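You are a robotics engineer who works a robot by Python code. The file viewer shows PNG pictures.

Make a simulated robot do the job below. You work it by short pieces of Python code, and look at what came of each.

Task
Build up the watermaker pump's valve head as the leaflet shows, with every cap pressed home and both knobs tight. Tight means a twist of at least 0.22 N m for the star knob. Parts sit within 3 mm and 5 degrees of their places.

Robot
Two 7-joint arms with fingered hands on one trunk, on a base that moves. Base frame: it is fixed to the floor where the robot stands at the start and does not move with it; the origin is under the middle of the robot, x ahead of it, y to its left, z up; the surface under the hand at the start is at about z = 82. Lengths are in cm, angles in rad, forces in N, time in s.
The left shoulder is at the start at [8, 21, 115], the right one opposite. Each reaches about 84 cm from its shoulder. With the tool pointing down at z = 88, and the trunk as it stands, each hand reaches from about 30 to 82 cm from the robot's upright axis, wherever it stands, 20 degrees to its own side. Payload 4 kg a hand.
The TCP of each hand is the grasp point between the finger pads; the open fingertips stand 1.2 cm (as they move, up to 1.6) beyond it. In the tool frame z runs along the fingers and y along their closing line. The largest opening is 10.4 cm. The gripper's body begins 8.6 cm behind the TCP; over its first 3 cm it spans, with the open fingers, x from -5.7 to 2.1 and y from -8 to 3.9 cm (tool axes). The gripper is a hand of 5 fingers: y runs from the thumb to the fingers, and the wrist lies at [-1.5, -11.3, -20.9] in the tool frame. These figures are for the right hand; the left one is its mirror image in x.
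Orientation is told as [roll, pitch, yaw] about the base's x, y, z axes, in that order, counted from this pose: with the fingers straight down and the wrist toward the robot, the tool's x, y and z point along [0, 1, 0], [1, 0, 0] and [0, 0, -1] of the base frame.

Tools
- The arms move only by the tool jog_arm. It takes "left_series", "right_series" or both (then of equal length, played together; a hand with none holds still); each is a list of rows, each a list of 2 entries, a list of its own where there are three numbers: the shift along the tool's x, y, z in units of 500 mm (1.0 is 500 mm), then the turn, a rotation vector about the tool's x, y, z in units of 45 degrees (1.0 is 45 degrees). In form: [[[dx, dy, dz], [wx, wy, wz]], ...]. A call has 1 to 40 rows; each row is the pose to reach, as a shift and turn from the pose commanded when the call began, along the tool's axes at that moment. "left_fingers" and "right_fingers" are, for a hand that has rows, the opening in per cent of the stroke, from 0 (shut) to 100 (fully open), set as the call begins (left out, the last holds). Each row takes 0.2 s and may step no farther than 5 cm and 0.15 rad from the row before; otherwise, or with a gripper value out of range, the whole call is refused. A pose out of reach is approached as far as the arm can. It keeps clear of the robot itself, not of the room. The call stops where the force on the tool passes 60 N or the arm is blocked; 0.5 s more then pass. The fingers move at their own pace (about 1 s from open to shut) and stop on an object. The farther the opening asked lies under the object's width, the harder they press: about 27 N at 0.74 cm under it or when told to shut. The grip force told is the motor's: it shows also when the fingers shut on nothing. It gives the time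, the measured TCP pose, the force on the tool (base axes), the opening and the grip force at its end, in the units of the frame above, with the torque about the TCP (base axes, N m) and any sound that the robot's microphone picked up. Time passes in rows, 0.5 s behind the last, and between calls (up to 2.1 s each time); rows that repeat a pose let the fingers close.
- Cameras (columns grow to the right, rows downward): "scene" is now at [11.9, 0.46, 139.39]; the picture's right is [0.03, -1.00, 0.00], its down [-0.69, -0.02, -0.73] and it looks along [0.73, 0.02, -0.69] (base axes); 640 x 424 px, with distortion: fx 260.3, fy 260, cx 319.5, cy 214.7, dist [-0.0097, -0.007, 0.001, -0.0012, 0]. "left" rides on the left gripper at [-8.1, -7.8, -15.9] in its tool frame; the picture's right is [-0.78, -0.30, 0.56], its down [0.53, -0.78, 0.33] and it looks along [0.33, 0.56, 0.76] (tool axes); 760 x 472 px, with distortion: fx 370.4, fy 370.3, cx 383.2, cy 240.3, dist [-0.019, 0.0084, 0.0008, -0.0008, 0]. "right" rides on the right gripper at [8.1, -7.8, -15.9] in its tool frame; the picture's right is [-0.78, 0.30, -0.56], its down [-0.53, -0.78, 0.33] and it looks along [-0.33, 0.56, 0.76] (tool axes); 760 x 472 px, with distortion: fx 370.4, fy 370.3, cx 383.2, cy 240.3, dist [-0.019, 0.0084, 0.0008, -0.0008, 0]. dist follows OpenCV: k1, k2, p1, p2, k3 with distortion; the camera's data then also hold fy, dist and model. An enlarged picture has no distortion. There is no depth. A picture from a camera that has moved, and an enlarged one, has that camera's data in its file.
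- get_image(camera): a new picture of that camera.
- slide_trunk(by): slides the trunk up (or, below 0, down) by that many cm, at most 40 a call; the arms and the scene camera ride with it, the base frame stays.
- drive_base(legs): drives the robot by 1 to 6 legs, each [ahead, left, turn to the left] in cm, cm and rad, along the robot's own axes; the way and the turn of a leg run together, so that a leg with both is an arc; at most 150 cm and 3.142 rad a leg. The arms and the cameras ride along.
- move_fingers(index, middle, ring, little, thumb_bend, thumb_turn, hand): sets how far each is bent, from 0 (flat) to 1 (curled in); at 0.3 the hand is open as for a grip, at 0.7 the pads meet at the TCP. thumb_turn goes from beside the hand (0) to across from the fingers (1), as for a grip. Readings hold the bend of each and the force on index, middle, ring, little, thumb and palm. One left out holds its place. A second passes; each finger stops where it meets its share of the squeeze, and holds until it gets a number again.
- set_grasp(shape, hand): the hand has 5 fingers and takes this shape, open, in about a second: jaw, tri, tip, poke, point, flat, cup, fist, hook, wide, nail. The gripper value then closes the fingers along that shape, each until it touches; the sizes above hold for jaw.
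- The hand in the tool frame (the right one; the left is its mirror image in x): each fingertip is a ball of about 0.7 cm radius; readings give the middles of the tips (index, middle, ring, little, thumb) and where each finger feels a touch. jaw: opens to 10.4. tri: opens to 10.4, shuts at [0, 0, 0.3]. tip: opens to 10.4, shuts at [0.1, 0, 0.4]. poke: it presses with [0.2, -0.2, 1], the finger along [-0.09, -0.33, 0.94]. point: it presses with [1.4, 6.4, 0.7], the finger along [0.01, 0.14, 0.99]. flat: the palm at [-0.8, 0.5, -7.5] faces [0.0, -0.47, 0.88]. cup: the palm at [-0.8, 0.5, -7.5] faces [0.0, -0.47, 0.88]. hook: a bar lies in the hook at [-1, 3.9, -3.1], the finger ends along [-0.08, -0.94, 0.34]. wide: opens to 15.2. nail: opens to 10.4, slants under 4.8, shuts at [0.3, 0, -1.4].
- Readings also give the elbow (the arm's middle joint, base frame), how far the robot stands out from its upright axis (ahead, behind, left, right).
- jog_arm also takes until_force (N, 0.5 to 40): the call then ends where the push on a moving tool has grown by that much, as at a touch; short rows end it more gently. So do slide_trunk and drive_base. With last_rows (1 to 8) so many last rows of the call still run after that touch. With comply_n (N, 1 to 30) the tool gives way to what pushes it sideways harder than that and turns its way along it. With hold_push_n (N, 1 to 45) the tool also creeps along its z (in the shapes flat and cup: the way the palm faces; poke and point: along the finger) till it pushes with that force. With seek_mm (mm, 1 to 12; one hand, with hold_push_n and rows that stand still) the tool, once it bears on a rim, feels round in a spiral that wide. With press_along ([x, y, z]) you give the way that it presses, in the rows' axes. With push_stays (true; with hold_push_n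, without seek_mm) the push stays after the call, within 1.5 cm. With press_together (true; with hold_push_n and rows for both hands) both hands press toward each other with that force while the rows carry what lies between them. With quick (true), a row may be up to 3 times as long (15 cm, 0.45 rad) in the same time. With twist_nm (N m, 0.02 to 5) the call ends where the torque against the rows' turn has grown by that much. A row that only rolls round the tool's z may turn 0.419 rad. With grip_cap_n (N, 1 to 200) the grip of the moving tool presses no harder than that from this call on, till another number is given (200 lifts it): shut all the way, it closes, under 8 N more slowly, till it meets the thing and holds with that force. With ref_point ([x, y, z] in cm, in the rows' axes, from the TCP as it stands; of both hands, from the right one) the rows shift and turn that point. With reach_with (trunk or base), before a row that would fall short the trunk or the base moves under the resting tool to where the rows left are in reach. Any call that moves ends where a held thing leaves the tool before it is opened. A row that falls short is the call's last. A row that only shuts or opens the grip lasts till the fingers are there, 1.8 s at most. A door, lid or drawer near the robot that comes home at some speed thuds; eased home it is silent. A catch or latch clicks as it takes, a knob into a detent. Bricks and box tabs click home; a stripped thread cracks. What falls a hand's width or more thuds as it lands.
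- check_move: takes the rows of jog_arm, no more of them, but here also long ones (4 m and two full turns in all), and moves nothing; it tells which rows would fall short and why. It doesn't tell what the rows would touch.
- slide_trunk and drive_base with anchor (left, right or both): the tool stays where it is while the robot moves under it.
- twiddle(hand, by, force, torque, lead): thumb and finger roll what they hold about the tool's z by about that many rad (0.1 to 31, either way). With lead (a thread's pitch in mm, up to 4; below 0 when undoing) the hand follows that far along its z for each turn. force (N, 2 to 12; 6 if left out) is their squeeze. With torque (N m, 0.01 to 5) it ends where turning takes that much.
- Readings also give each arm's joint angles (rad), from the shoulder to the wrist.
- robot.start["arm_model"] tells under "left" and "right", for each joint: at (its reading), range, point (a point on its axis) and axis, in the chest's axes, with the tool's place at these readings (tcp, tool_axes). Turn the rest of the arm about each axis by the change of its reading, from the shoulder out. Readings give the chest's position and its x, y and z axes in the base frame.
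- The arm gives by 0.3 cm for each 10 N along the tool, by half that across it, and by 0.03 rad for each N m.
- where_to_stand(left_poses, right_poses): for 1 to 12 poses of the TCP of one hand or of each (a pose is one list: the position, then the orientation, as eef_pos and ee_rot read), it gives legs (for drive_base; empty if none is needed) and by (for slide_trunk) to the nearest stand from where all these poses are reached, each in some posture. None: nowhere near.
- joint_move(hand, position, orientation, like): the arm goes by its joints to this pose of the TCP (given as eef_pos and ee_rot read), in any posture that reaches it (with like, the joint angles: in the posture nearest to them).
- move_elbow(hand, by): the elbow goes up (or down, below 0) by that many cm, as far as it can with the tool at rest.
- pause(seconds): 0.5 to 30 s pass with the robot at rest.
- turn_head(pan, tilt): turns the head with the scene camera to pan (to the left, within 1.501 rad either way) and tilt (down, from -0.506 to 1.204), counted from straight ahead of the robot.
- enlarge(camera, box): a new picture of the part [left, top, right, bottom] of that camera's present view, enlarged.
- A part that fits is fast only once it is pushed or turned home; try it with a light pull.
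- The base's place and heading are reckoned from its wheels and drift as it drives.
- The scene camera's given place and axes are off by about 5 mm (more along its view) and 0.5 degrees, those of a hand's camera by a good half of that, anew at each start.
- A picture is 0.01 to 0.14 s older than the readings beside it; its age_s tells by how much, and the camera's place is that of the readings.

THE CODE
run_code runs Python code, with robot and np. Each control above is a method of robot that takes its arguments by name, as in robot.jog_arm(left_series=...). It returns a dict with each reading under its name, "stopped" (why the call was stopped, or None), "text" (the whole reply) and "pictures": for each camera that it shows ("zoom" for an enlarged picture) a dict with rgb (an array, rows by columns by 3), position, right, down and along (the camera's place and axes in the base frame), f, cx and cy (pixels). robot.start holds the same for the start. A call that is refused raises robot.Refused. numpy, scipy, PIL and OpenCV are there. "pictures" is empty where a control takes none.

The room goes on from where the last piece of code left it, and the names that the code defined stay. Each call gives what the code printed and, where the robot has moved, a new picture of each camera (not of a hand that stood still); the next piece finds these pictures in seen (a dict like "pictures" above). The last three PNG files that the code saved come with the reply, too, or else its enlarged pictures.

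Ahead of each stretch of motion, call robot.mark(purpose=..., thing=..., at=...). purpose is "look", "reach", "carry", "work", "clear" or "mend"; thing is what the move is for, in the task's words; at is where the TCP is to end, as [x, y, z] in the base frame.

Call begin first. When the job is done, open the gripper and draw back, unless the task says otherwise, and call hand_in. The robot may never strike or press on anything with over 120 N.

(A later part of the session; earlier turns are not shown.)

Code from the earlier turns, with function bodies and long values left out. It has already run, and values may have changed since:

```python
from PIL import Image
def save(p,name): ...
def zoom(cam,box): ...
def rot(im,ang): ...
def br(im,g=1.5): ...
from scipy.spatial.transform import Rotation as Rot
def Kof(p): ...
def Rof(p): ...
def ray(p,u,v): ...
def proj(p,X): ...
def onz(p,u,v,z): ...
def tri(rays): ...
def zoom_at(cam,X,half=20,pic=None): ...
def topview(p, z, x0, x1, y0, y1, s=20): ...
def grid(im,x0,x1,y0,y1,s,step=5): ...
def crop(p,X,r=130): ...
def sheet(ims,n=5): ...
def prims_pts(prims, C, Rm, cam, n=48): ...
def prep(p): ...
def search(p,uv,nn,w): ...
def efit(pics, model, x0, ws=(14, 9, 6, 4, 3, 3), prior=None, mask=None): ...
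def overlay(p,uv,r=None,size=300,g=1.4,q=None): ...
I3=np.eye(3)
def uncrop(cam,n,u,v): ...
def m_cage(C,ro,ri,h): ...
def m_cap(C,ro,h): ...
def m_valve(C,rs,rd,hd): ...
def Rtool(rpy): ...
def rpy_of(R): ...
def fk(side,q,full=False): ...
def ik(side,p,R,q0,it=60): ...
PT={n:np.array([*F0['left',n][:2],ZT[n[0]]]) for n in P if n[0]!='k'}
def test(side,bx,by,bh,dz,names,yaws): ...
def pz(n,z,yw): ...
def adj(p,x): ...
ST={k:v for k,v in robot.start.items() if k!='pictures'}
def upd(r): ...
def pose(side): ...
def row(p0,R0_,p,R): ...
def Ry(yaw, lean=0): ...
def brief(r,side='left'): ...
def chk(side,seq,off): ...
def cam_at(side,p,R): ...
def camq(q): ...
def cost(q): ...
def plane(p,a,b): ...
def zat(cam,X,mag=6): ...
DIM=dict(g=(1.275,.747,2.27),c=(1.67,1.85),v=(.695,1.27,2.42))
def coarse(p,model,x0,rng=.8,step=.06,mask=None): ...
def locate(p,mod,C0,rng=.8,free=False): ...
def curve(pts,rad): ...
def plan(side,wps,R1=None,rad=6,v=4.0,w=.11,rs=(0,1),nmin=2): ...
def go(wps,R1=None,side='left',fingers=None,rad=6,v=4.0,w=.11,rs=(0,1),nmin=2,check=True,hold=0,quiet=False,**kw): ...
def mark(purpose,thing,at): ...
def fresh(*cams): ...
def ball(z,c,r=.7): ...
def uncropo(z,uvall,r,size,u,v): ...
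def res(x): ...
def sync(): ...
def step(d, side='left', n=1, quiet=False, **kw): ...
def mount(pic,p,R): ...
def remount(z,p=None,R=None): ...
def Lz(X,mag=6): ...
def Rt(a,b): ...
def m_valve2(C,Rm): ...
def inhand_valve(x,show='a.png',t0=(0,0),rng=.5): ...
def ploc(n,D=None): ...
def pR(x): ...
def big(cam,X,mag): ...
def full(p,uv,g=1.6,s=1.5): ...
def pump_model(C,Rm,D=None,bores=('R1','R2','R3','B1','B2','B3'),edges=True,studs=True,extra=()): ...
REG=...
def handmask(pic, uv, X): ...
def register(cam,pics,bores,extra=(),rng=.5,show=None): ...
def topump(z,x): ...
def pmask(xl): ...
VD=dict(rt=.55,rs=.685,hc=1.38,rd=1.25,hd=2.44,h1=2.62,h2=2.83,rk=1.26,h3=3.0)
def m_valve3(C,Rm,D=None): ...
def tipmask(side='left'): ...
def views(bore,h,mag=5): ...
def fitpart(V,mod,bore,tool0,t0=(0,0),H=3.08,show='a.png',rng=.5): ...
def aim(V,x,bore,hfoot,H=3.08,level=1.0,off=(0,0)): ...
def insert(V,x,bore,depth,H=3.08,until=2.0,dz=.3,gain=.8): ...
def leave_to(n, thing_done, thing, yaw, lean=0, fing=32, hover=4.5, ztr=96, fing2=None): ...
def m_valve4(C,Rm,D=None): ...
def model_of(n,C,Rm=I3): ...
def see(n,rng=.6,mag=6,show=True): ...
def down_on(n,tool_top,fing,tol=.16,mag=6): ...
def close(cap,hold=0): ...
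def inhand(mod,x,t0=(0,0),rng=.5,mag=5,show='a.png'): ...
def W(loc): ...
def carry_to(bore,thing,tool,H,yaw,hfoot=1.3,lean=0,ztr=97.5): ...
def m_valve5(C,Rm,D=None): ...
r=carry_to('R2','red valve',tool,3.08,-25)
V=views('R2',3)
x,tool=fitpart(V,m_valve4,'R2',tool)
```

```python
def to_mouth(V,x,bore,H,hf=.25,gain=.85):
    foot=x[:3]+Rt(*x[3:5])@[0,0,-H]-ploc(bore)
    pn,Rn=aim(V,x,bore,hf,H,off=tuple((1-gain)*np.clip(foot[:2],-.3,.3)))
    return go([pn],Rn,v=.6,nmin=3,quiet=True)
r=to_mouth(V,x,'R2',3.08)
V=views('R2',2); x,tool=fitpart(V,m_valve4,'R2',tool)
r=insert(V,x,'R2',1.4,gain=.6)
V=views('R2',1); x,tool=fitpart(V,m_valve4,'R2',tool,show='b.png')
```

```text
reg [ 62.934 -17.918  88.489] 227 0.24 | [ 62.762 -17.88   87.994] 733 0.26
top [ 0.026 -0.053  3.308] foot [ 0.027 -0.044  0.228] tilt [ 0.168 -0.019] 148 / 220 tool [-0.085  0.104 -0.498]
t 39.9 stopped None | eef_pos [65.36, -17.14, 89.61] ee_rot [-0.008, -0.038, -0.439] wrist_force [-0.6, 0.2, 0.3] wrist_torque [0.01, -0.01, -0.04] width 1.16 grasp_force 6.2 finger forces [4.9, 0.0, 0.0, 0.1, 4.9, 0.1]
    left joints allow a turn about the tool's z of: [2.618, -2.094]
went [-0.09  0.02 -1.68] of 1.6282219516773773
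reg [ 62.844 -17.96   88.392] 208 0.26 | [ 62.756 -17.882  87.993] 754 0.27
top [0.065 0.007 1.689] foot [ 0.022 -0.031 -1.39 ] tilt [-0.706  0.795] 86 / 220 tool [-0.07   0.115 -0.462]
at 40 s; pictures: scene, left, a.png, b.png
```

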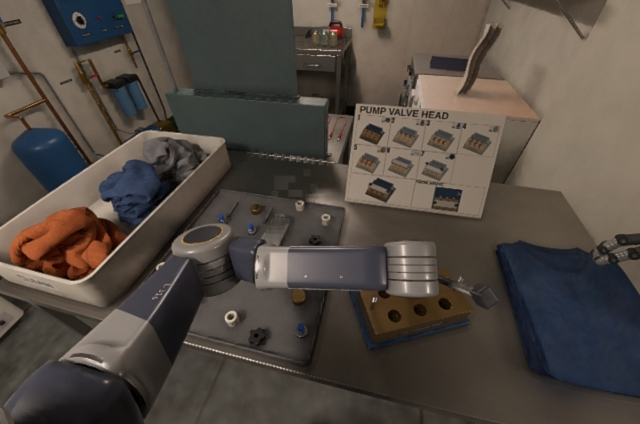

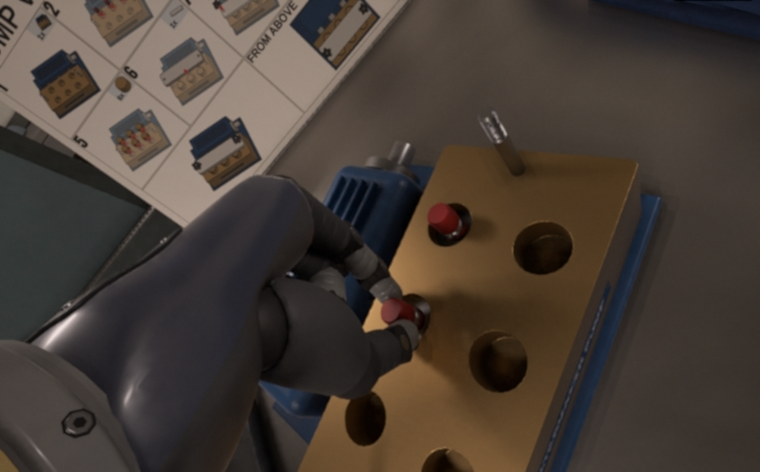

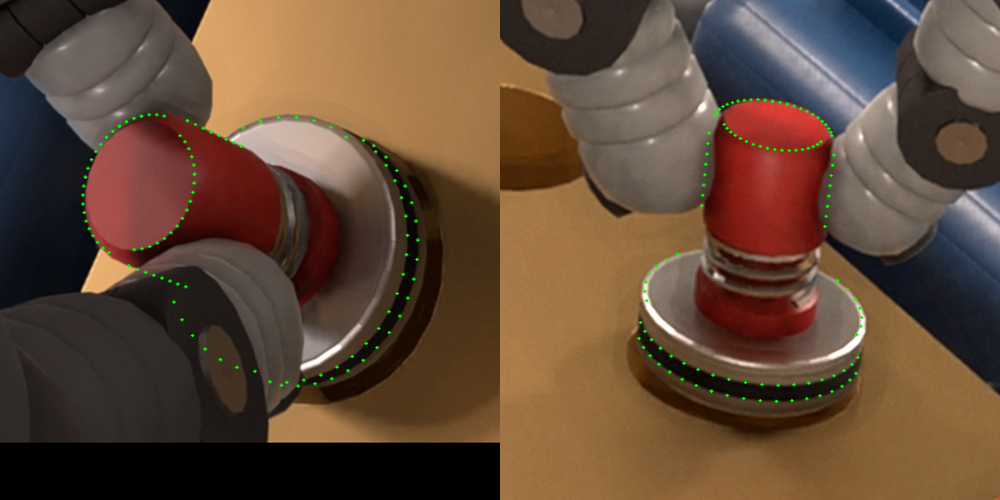

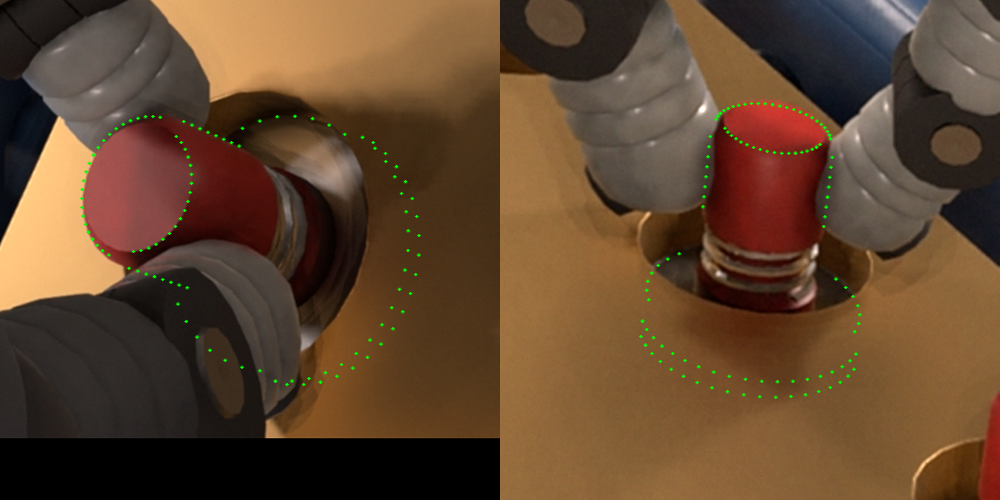

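```python
r=leave_to('r3','red valve','red valve',-30,lean=10,fing=30,fing2=34,ztr=98,hover=5); print(r['left_elbow'])
x,inf,z=see('r3'); fresh('right')
zr=big('right',PT['r3']+[0,3,6],3); Image.fromarray(br(zr['rgb'],1.3)).save('b.png')
fresh('scene'); zs=big('scene',PT['r3']+[0,3,6],3); Image.fromarray(br(zs['rgb'],1.5)).save('c.png')
```

```text
t 46.5 stopped None | eef_pos [65.78, 42.58, 90.52] ee_rot [0.172, -0.002, -0.519] wrist_force [-0.2, -0.2, 0.9] wrist_torque [-0.03, 0.01, 0.05] width 3.52 grasp_force 0.2 finger forces [0.0, 0.1, 0.0, 0.0, 0.0, 0.0]
    left joints allow a turn about the tool's z of: [2.793, -1.92]
[27.41, 46.14, 98.83]
r3 at [66.164 42.509 85.595] d [ 0.067 -0.071 -0.025] free z 85.56 87 / 110 tool [-0.716  0.359  4.875]
at 46 s; pictures: scene, left, a.png, b.png, c.png
```

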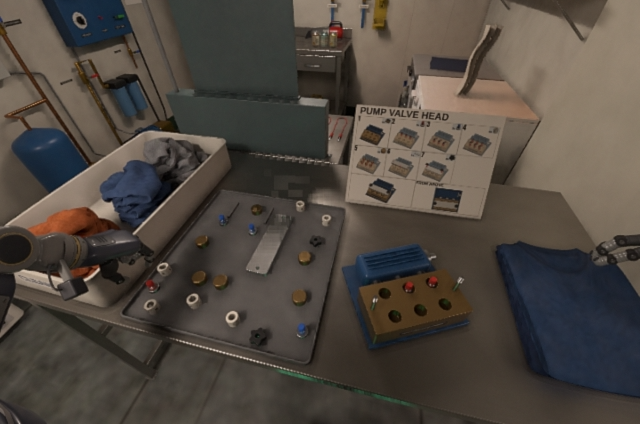

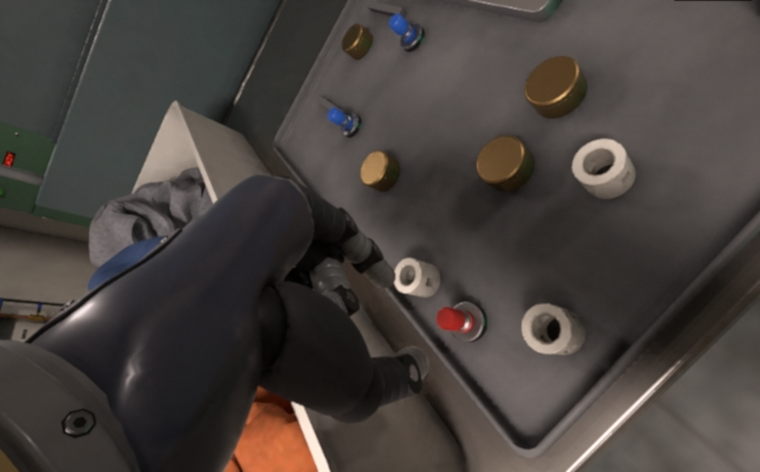

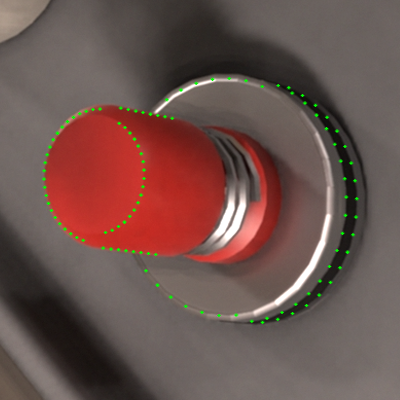

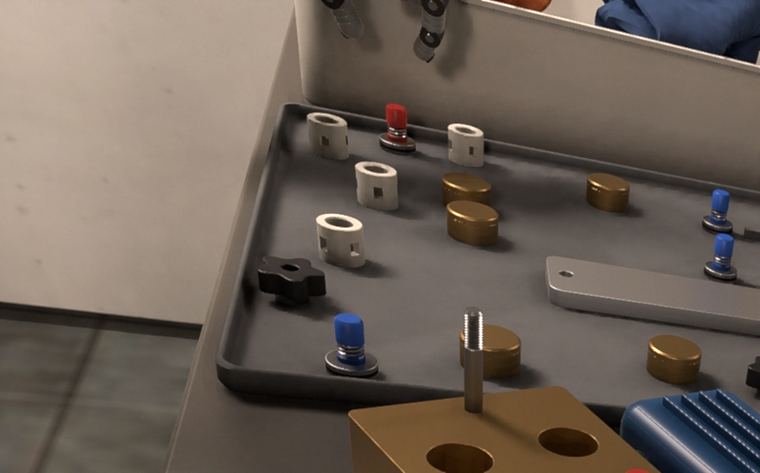

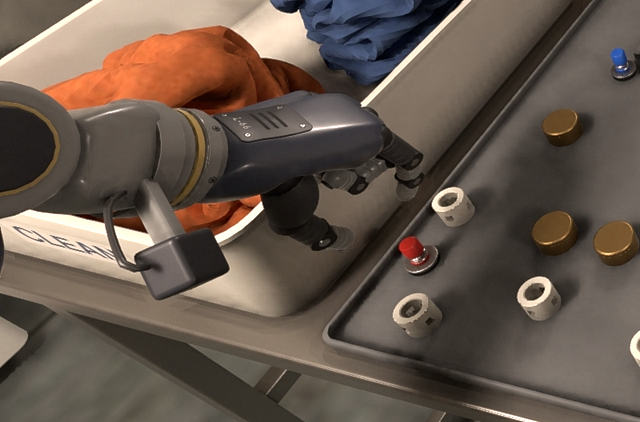

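```python
TC=np.array([.03,0.,.35])
def down_on(n,above,fing,mag=6,**kw):
    x,inf,z=see(n,mag=mag,show=False); p,R=pose('left'); tt=TC+R.T@np.array([0,0,above])
    r=go([x-R@tt],fingers=fing,v=1.8,quiet=True,**kw)
    if r['stopped']: brief(r)
    x,inf,z=see(n,.4,mag=mag); p,R=pose('left'); e=R.T@(x-p)-tt; print('left over',e); return x,e,tt
def pick(n,above,fing,cap,tol=(.16,.25,.2),mag=6,**kw):
    x,e,tt=down_on(n,above,fing,mag,**kw)
    if np.any(abs(e)>tol):
        p,R=pose('left'); step(R@(e*.65),quiet=True); x,inf,z=see(n,.4,mag=mag); p,R=pose('left'); e=R.T@(x-p)-tt; print('left over',e)
        if np.any(abs(e)>np.array(tol)*1.5): raise RuntimeError('not centred')
    r=close(cap); return x,tt+e
x,tool=pick('r3',.5,28,6,until_force=4)
xx,tool2=inhand(m_valve4,x)
```

```text
r3 at [66.162 42.509 85.598] d [ 0.065 -0.072 -0.022] free z 85.56 88 / 110 tool [-0.717  0.357  4.872]
r3 at [66.216 42.481 85.598] d [ 0.119 -0.1   -0.022] free z 85.57 88 / 110 tool [ 0.018  0.07  -0.269]
left over [-0.098  0.069 -0.127]
t 50.4 stopped None | eef_pos [66.15, 42.53, 85.32] ee_rot [0.172, -0.002, -0.519] wrist_force [-0.3, -0.3, -0.1] wrist_torque [-0.04, 0.0, -0.03] width 0.71 grasp_force 6.4 finger forces [5.9, 0.1, 0.0, 0.0, 5.9, 0.1]
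    left joints allow a turn about the tool's z of: [2.793, -2.094]
[[-0.08, 0.92, 0.54], [0.93, -0.31, -5.09], [-0.01, -1.54, 0.32]]
top [65.957 42.625 85.642] tilt [-0.198 -0.821] 88 110 tool [ 0.042 -0.214 -0.32 ]
at 50 s; pictures: scene, left, a.png
```

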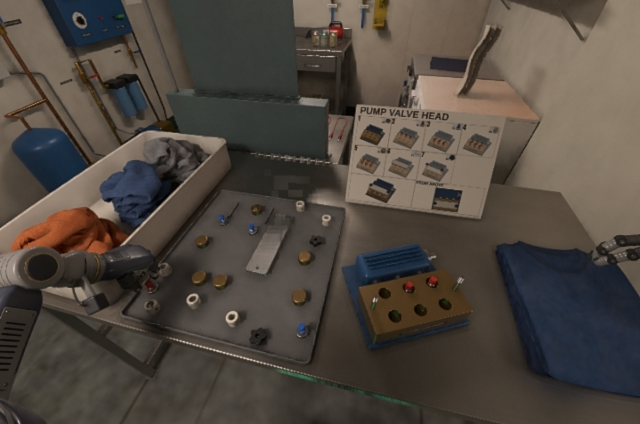

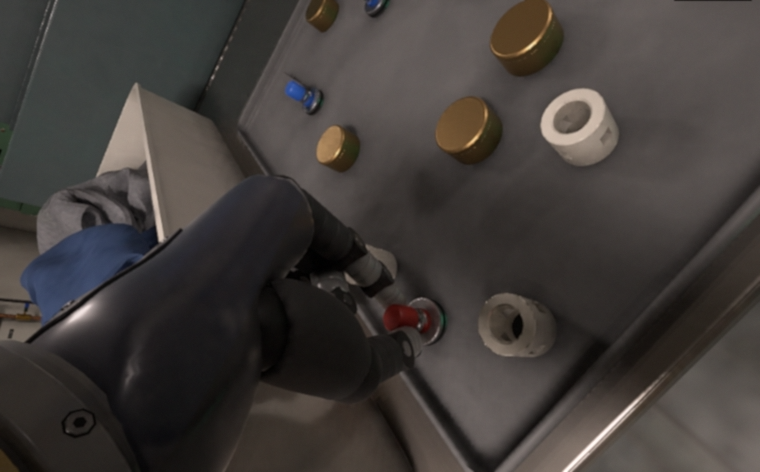

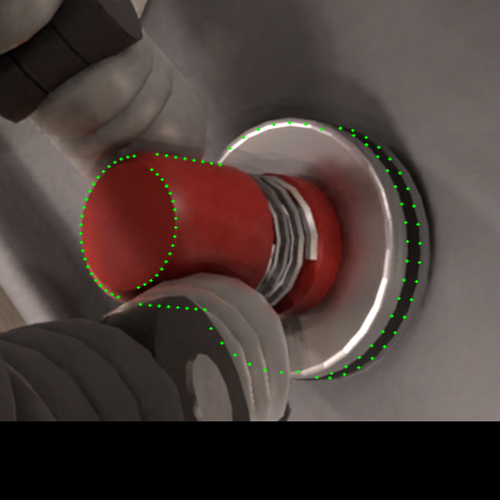

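```python
def place(bore,mod,tool,H,depth,hf=.25,until=2.0,tries=3):
    V=views(bore,H); x,tool=fitpart(V,mod,bore,tool,H=H)
    foot=x[:3]+Rt(*x[3:5])@[0,0,-H]-ploc(bore)
    if np.linalg.norm(foot[:2])>.9 or np.degrees(np.linalg.norm(x[3:5]))>9: raise RuntimeError('look first')
    to_mouth(V,x,bore,H,hf)
    V=views(bore,H-1); x,tool=fitpart(V,mod,bore,tool,H=H)
    r=insert(V,x,bore,depth,H=H,gain=.65,until=until)
    V=views(bore,1); x,tool=fitpart(V,mod,bore,tool,H=H,show='b.png')
    return V,x,tool,r
tool=tool2
r=carry_to('R1','red valve',tool,3.08,5,lean=10); print(r['left_joint angles'])
V=views('R1',3); x,tool=fitpart(V,m_valve4,'R1',tool)
Image.fromarray(br(V['r']['rgb'])).save('b.png')
```

```text
t 54.8 stopped None | eef_pos [63.86, -11.94, 92.25] ee_rot [0.178, -0.003, 0.086] wrist_force [0.1, 0.7, -0.3] wrist_torque [-0.03, -0.01, 0.0] width 0.74 grasp_force 5.9 finger forces [6.4, 0.0, 0.1, 0.0, 6.4, 0.0]
    left joints allow a turn about the tool's z of: [3.142, -1.396]
[-0.326, 1.676, -1.756, 1.449, 1.11, -1.724, 1.778]
reg [ 62.821 -17.953  88.223] 275 0.53 | [ 62.594 -17.797  88.151] 685 0.29
top [-0.25 -0.14  4.44] foot [-0.206 -0.086  1.361] tilt [ 1.006 -0.831] 172 / 220 tool [-0.035 -0.222 -0.438]
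at 55 s; pictures: scene, left, a.png, b.png
```

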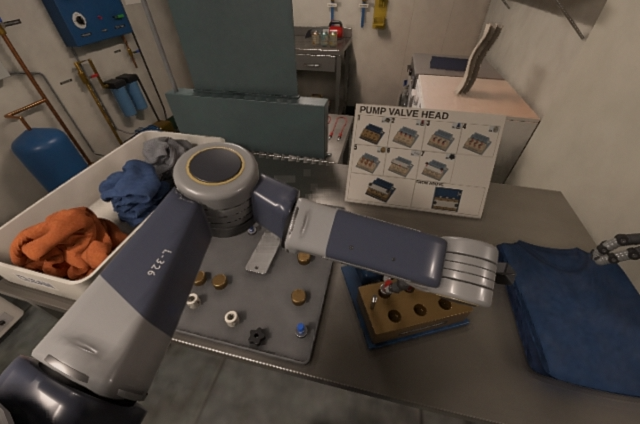

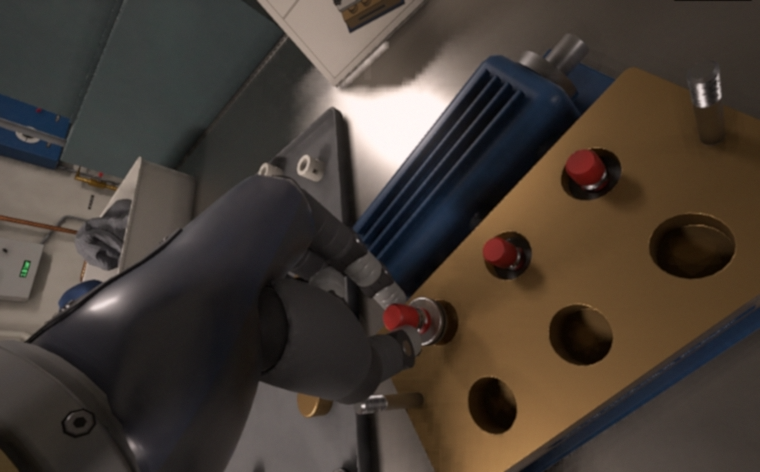

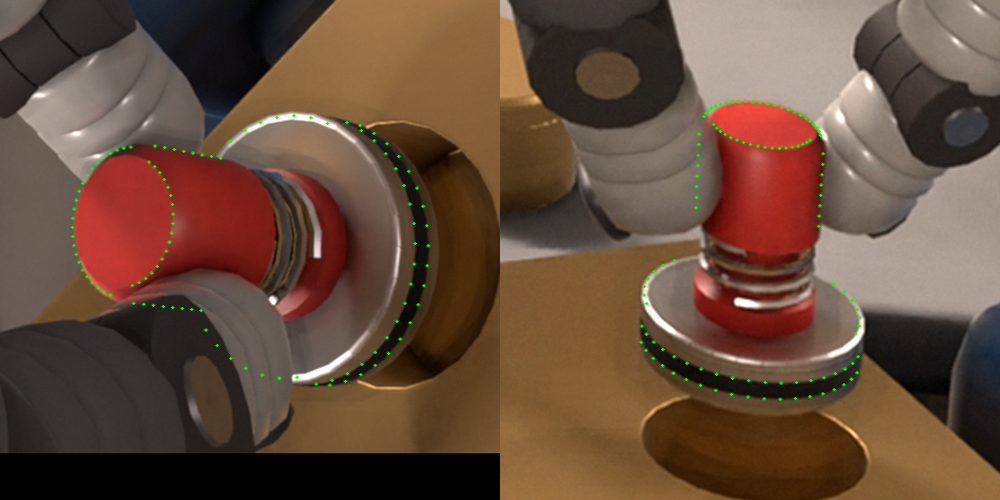

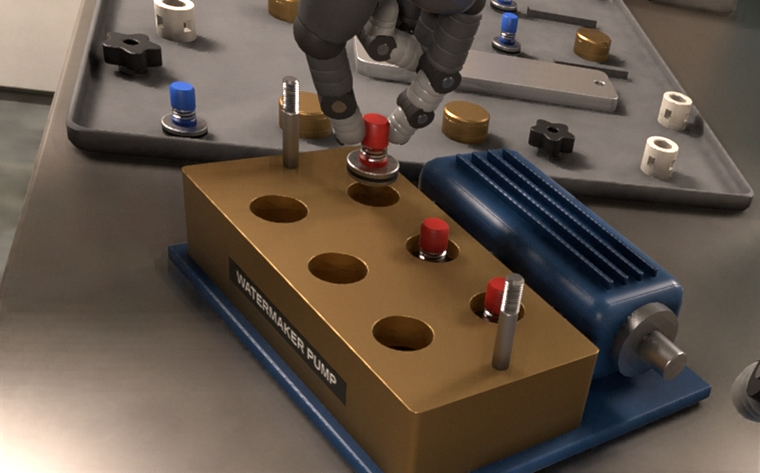

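```python
def finish(V,x,tool,bore,mod,H,depth,hf=.25,until=2.0,gain=.65):
    to_mouth(V,x,bore,H,hf)
    V=views(bore,H-1); x,tool=fitpart(V,mod,bore,tool,H=H)
    r=insert(V,x,bore,depth,H=H,gain=gain,until=until)
    V=views(bore,1); x,tool=fitpart(V,mod,bore,tool,H=H,show='b.png')
    return V,x,tool,r
V,x,tool,r=finish(V,x,tool,'R1',m_valve4,3.08,1.35)
```

```text
reg [ 62.894 -18.004  88.362] 226 0.56 | [ 62.602 -17.801  88.142] 691 0.31
top [ 0.072 -0.035  3.459] foot [ 0.088 -0.025  0.379] tilt [ 0.191 -0.302] 172 / 220 tool [-0.046 -0.235 -0.463]
t 57.5 stopped None | eef_pos [64.2, -11.89, 89.65] ee_rot [0.161, 0.008, 0.088] wrist_force [-0.1, -0.2, 0.1] wrist_torque [0.0, -0.03, 0.03] width 0.74 grasp_force 6.0 finger forces [6.3, 0.0, 0.1, 0.0, 6.4, 0.1]
    left joints allow a turn about the tool's z of: [3.142, -1.396]
went [-0.01 -0.1  -1.73] of 1.7290501576990964
reg [ 62.909 -18.064  88.329] 186 0.47 | [ 62.604 -17.787  88.137] 727 0.31
top [ 0.023 -0.11   1.804] foot [ 0.013 -0.056 -1.276] tilt [0.993 0.175] 103 / 220 tool [-0.078 -0.258 -0.518]
at 58 s; pictures: scene, left, a.png, b.png
```

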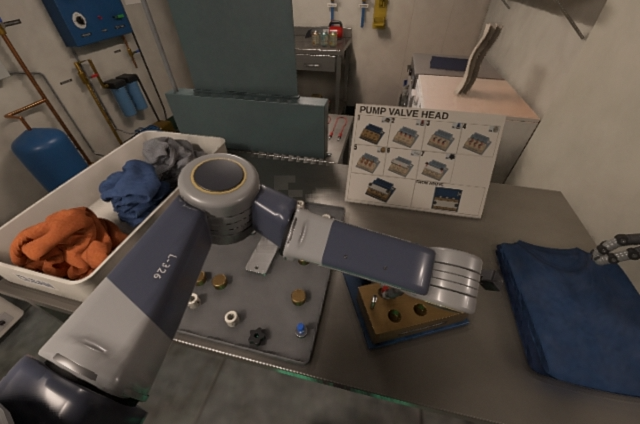

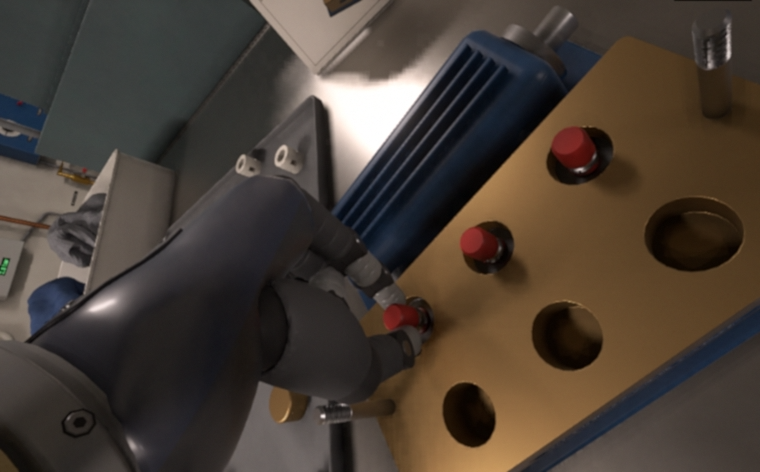

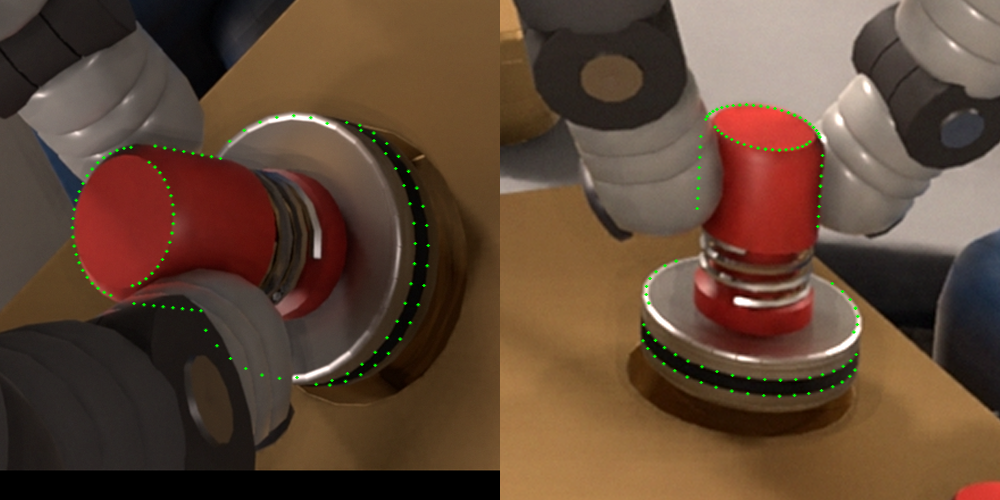

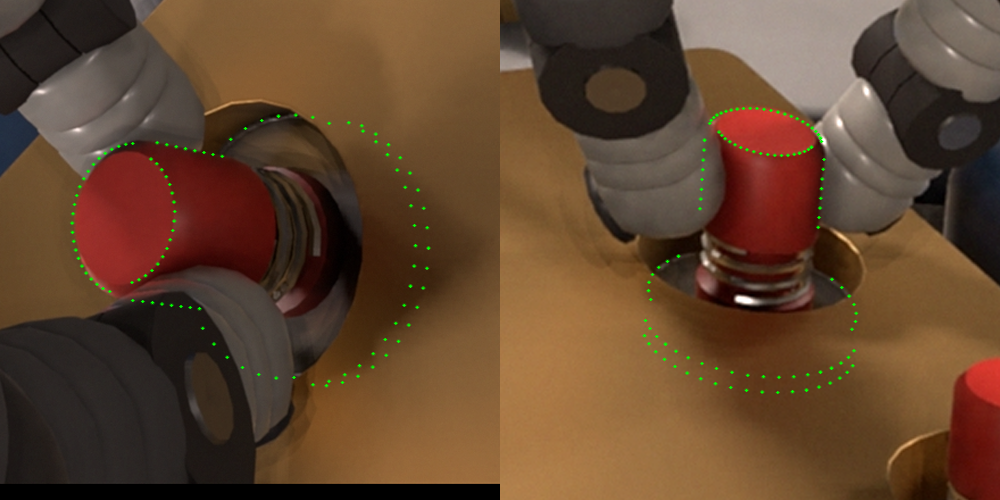

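```python
r=leave_to('b1','red valve','blue valve',-25,fing=28,fing2=36,ztr=98)
x,tool=pick('b1',.45,28,6)
xx,tool2=inhand(m_valve4,x,show='c.png')
assert r['stopped'] is None and ST['left_grasp_force']>3
r=carry_to('B3','blue valve',tool,3.08,-25)
V=views('B3',3); x,tool=fitpart(V,m_valve4,'B3',tool)
Image.fromarray(br(V['r']['rgb'])).save('b.png')
```

```text
t 62.2 stopped None | eef_pos [57.2, 5.37, 90.13] ee_rot [0.001, 0.003, -0.437] wrist_force [1.0, 0.2, 0.3] wrist_torque [0.0, 0.03, 0.03] width 3.66 grasp_force 0.1 finger forces [0.1, 0.1, 0.0, 0.1, 0.1, 0.0]
    left joints allow a turn about the tool's z of: [0.524, -1.571]
b1 at [57.335  5.632 85.623] d [0.019 0.138 0.003] free z 85.63 81 / 110 tool [0.29  0.024 4.507]
b1 at [57.442  5.64  85.625] d [0.126 0.146 0.005] free z 85.63 78 / 110 tool [-0.012 -0.027 -0.255]
left over [-0.042 -0.025 -0.155]
t 65.1 stopped None | eef_pos [57.45, 5.64, 85.39] ee_rot [0.001, 0.003, -0.437] wrist_force [1.1, 0.4, -0.8] wrist_torque [-0.02, -0.04, 0.03] width 0.94 grasp_force 5.6 finger forces [5.8, 0.1, 0.0, 0.0, 5.8, 0.0]
    left joints allow a turn about the tool's z of: [0.524, -1.571]
[[-0.07, 1.22, 0.4], [0.81, -0.44, -5.43], [0.08, -1.2, 0.35]]
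top [57.719  5.689 85.336] tilt [ 0.898 -0.079] 55 110 tool [0.158 0.223 0.054]
t 68.4 stopped None | eef_pos [61.91, -24.2, 92.53] ee_rot [-0.005, 0.004, -0.438] wrist_force [0.3, 0.0, -0.3] wrist_torque [-0.02, -0.02, -0.02] width 0.98 grasp_force 5.7 finger forces [5.6, 0.1, 0.0, 0.1, 5.6, 0.1]
    left joints allow a turn about the tool's z of: [2.269, -1.396]
reg [ 62.876 -17.936  88.33 ] 193 0.29 | [ 62.621 -17.753  88.12 ] 739 0.29
top [-0.062 -0.209  4.664] foot [-0.128 -0.153  1.585] tilt [1.035 1.23 ] 152 / 220 tool [-0.075  0.002 -0.444]
at 68 s; pictures: scene, left, c.png, a.png, b.png
```

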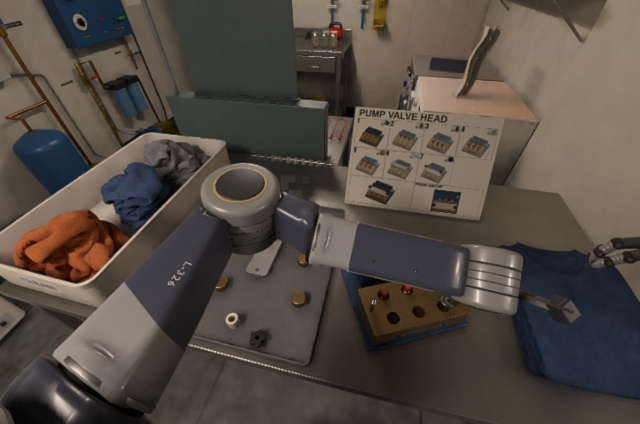

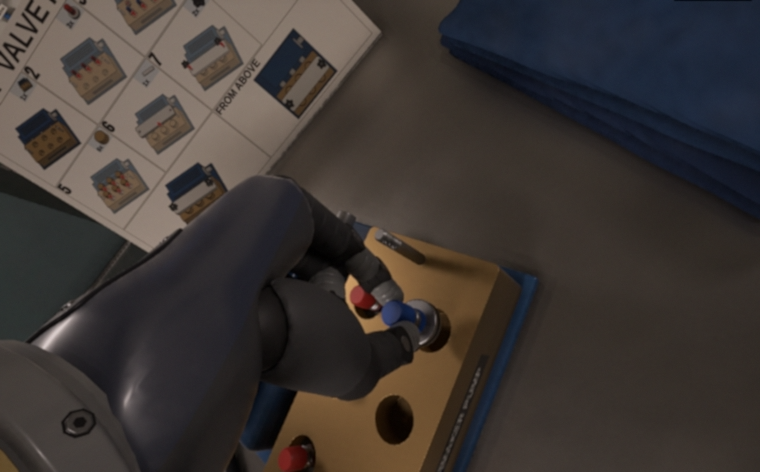

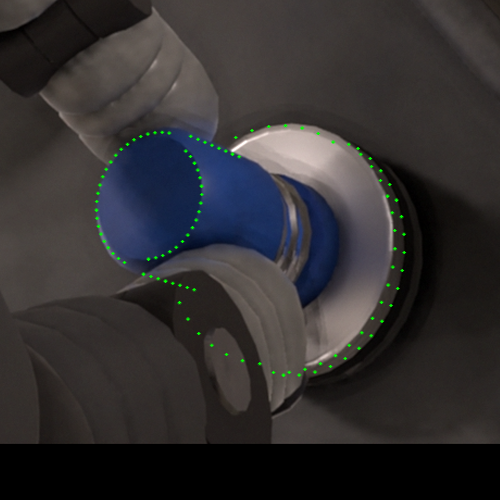

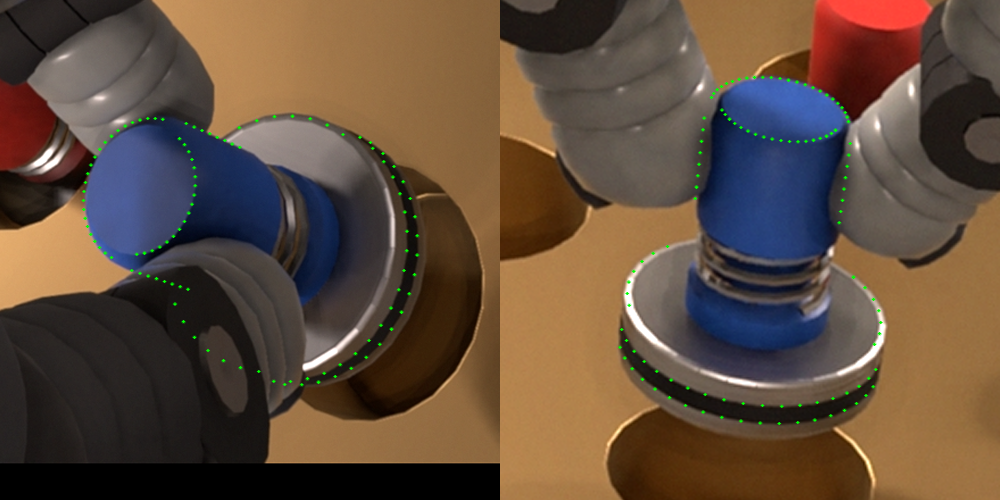

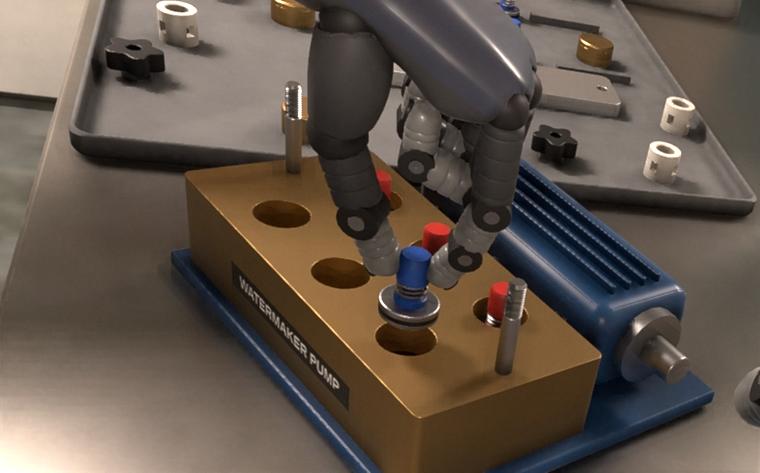

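```python
print(ST['chest position'])
def aim(V,x,bore,hfoot,H=3.08,level=1.0,off=(0,0),dyaw=0):
    xl=V['xl']; Rm=pR(xl); p,R=pose('left'); dR=Rot.from_euler('z',dyaw,degrees=True).as_matrix()@Rt(*(-level*x[3:5])); foot=x[:3]+Rt(*x[3:5])@[0,0,-H]
    pp=Rm.T@(p-xl[:3]); pn=ploc(bore)+[*off,hfoot]+dR@(pp-foot)
    return Rm@pn+xl[:3],Rm@dR@Rm.T@R
def to_mouth(V,x,bore,H,hf=.25,gain=.85,dyaw=0):
    foot=x[:3]+Rt(*x[3:5])@[0,0,-H]-ploc(bore)
    pn,Rn=aim(V,x,bore,hf,H,off=tuple((1-gain)*np.clip(foot[:2],-.3,.3)),dyaw=dyaw)
    return go([pn],Rn,v=.6,w=.08,nmin=3,quiet=True)
def finish(V,x,tool,bore,mod,H,depth,hf=.25,until=2.0,gain=.65,dyaw=0):
    to_mouth(V,x,bore,H,hf,dyaw=dyaw)
    V=views(bore,H-1); x,tool=fitpart(V,mod,bore,tool,H=H)
    r=insert(V,x,bore,depth,H=H,gain=gain,until=until)
    V=views(bore,1); x,tool=fitpart(V,mod,bore,tool,H=H,show='b.png')
    return V,x,tool,r
V,x,tool,r=finish(V,x,tool,'B3',m_valve4,3.08,1.45,hf=.35,dyaw=15)
```

```text
[23.06, -0.11, 116.12]
reg [ 62.994 -17.906  88.337] 147 0.18 | [ 62.668 -17.873  88.079] 673 0.30
top [ 0.031 -0.007  3.425] foot [0.033 0.017 0.345] tilt [ 0.432 -0.038] 159 / 220 tool [-0.085 -0.008 -0.47 ]
t 71.6 stopped None | eef_pos [61.71, -23.92, 89.53] ee_rot [-0.003, -0.025, -0.172] wrist_force [0.1, 0.5, 0.7] wrist_torque [0.02, -0.01, 0.01] width 0.98 grasp_force 6.4 finger forces [5.6, 0.0, 0.1, 0.1, 5.6, 0.1]
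    left joints allow a turn about the tool's z of: [2.618, -1.222]
went [-0.36  0.   -1.77] of 1.795291703047807
reg [ 62.751 -17.837  88.422] 123 0.20 | [ 62.662 -17.882  88.073] 562 0.31
top [-0.081 -0.032  1.555] foot [-0.119 -0.033 -1.525] tilt [-0.029  0.693] 90 / 220 tool [-0.076  0.002 -0.432]
at 72 s; pictures: scene, left, a.png, b.png
```

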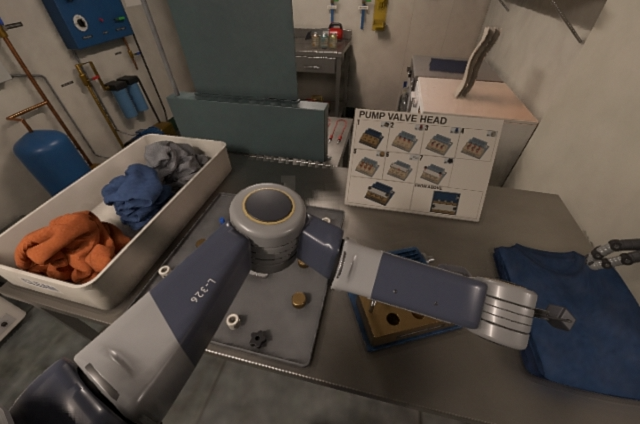

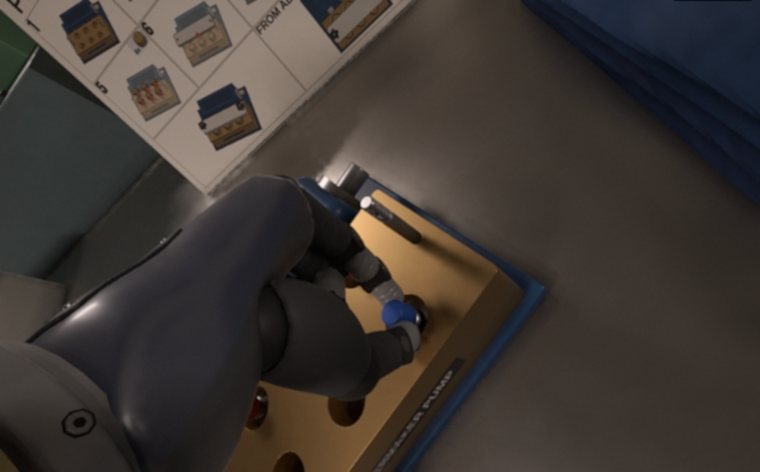

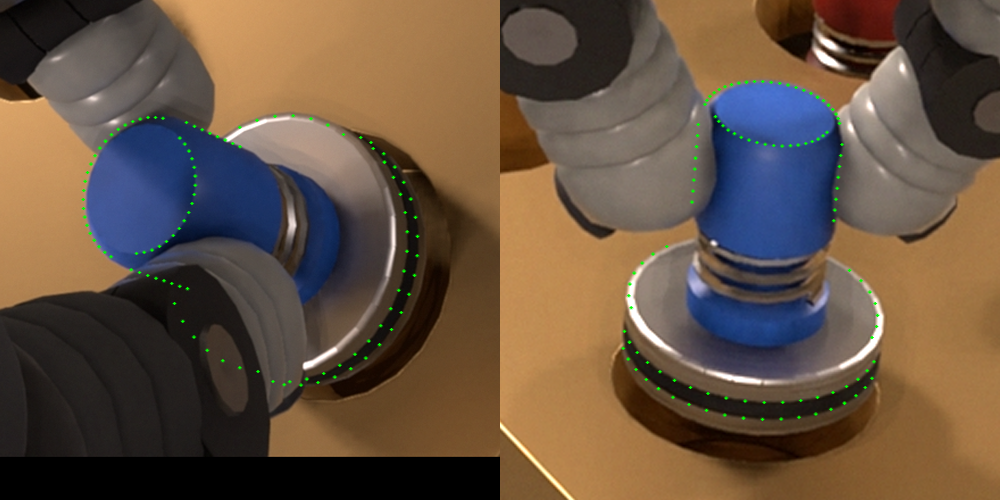

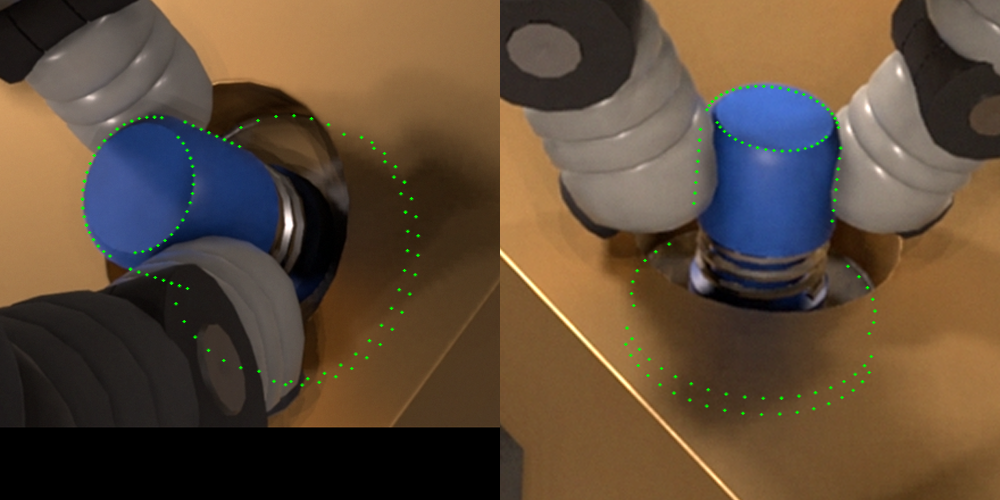

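```python
r=leave_to('b2','blue valve','blue valve',-15,fing=27,fing2=36,ztr=98)
x,tool=pick('b2',.42,28,6)
assert ST['left_grasp_force']>3
r=carry_to('B2','blue valve',tool-[0,0,.15],3.08,-20)
V=views('B2',3); x,tool=fitpart(V,m_valve4,'B2',tool)
Image.fromarray(br(V['r']['rgb'])).save('b.png'); print(ST['chest position'])
```

```text
t 77.8 stopped None | eef_pos [85.62, 22.86, 90.07] ee_rot [-0.005, -0.003, -0.264] wrist_force [-0.2, -0.3, -0.4] wrist_torque [0.0, 0.03, 0.02] width 3.56 grasp_force 0.0 finger forces [0.0, 0.1, 0.0, 0.0, 0.0, 0.1]
    left joints allow a turn about the tool's z of: [1.396, -2.269]
b2 at [85.384 22.614 85.683] d [-0.121 -0.088  0.063] free z 85.78 73 / 110 tool [-0.277 -0.176  4.388]
b2 at [85.361 22.601 85.613] d [-0.144 -0.101 -0.007] free z 85.60 67 / 110 tool [ 0.165 -0.002 -0.094]
left over [ 0.137 -0.004 -0.024]
t 80.6 stopped None | eef_pos [85.3, 22.48, 85.49] ee_rot [-0.003, -0.001, -0.262] wrist_force [-0.3, 0.2, -0.3] wrist_torque [-0.02, -0.01, 0.02] width 0.98 grasp_force 6.1 finger forces [4.5, 0.0, 0.1, 0.0, 4.7, 0.0]
    left joints allow a turn about the tool's z of: [1.396, -2.269]
[[-0.07, 0.93, 0.33], [0.93, -0.27, -5.25], [-0.04, -1.46, 0.39]]
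t 84.7 stopped None | eef_pos [60.29, -19.12, 92.55] ee_rot [0.003, 0.0, -0.349] wrist_force [0.0, 1.1, -0.5] wrist_torque [0.01, 0.02, -0.01] width 0.98 grasp_force 5.9 finger forces [4.4, 0.0, 0.0, 0.0, 4.7, 0.0]
    left joints allow a turn about the tool's z of: [2.967, -1.92]
reg [ 62.854 -17.979  88.358] 179 0.17 | [ 62.619 -17.889  88.052] 653 0.30
top [-0.329 -0.131  4.435] foot [-0.234 -0.169  1.357] tilt [-0.703 -1.783] 153 / 220 tool [ 0.137 -0.294 -0.243]
[23.08, -0.1, 116.13]
at 85 s; pictures: scene, left, a.png, b.png
```

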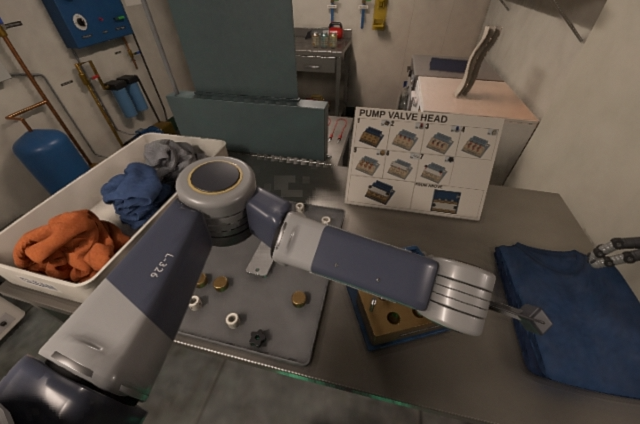

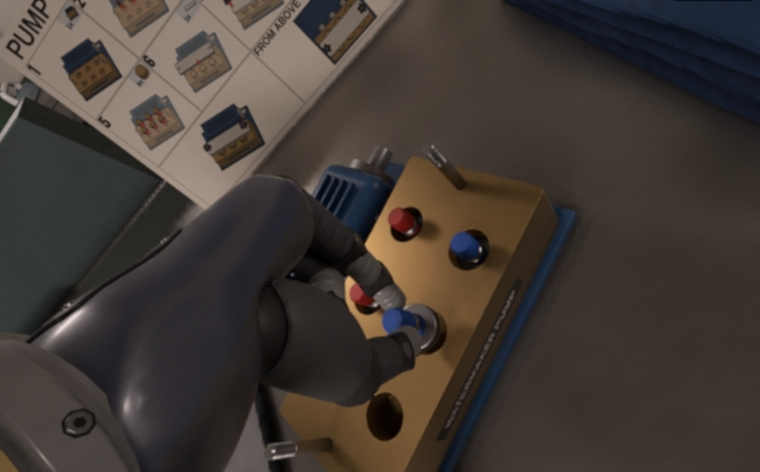

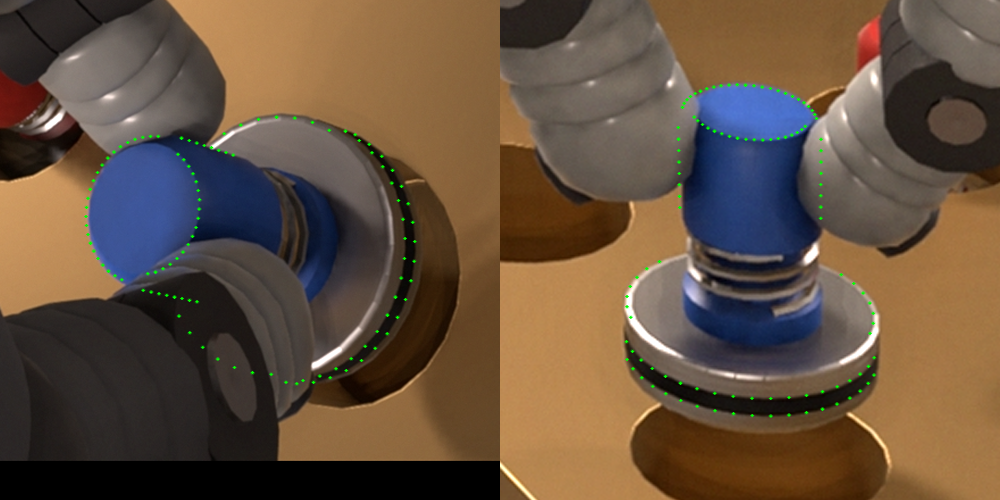

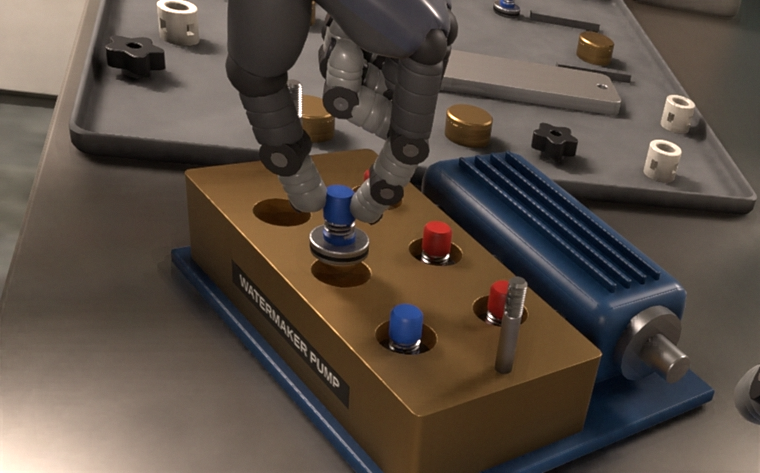

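```python
V,x,tool,r=finish(V,x,tool,'B2',m_valve4,3.08,1.6,hf=.3)
```

```text
reg [ 62.839 -17.808  88.459] 154 0.18 | [ 62.61  -17.893  88.067] 652 0.31
top [0.066 0.125 3.351] foot [0.069 0.107 0.271] tilt [-0.329 -0.06 ] 157 / 220 tool [ 0.16  -0.273 -0.189]
t 87.5 stopped None | eef_pos [60.56, -18.75, 89.7] ee_rot [-0.005, 0.025, -0.349] wrist_force [0.8, -0.4, -0.7] wrist_torque [0.02, 0.03, 0.03] width 0.98 grasp_force 5.8 finger forces [4.4, 0.1, 0.0, 0.0, 4.6, 0.0]
    left joints allow a turn about the tool's z of: [2.793, -1.745]
went [ 0.01 -0.13 -1.91] of 1.871114661189984
reg [ 62.868 -17.89   88.359] 135 0.21 | [ 62.617 -17.874  88.054] 613 0.28
top [0.033 0.088 1.535] foot [-0.008  0.021 -1.544] tilt [-1.247  0.763] 86 / 220 tool [ 0.169 -0.278 -0.182]
at 88 s; pictures: scene, left, a.png, b.png
```

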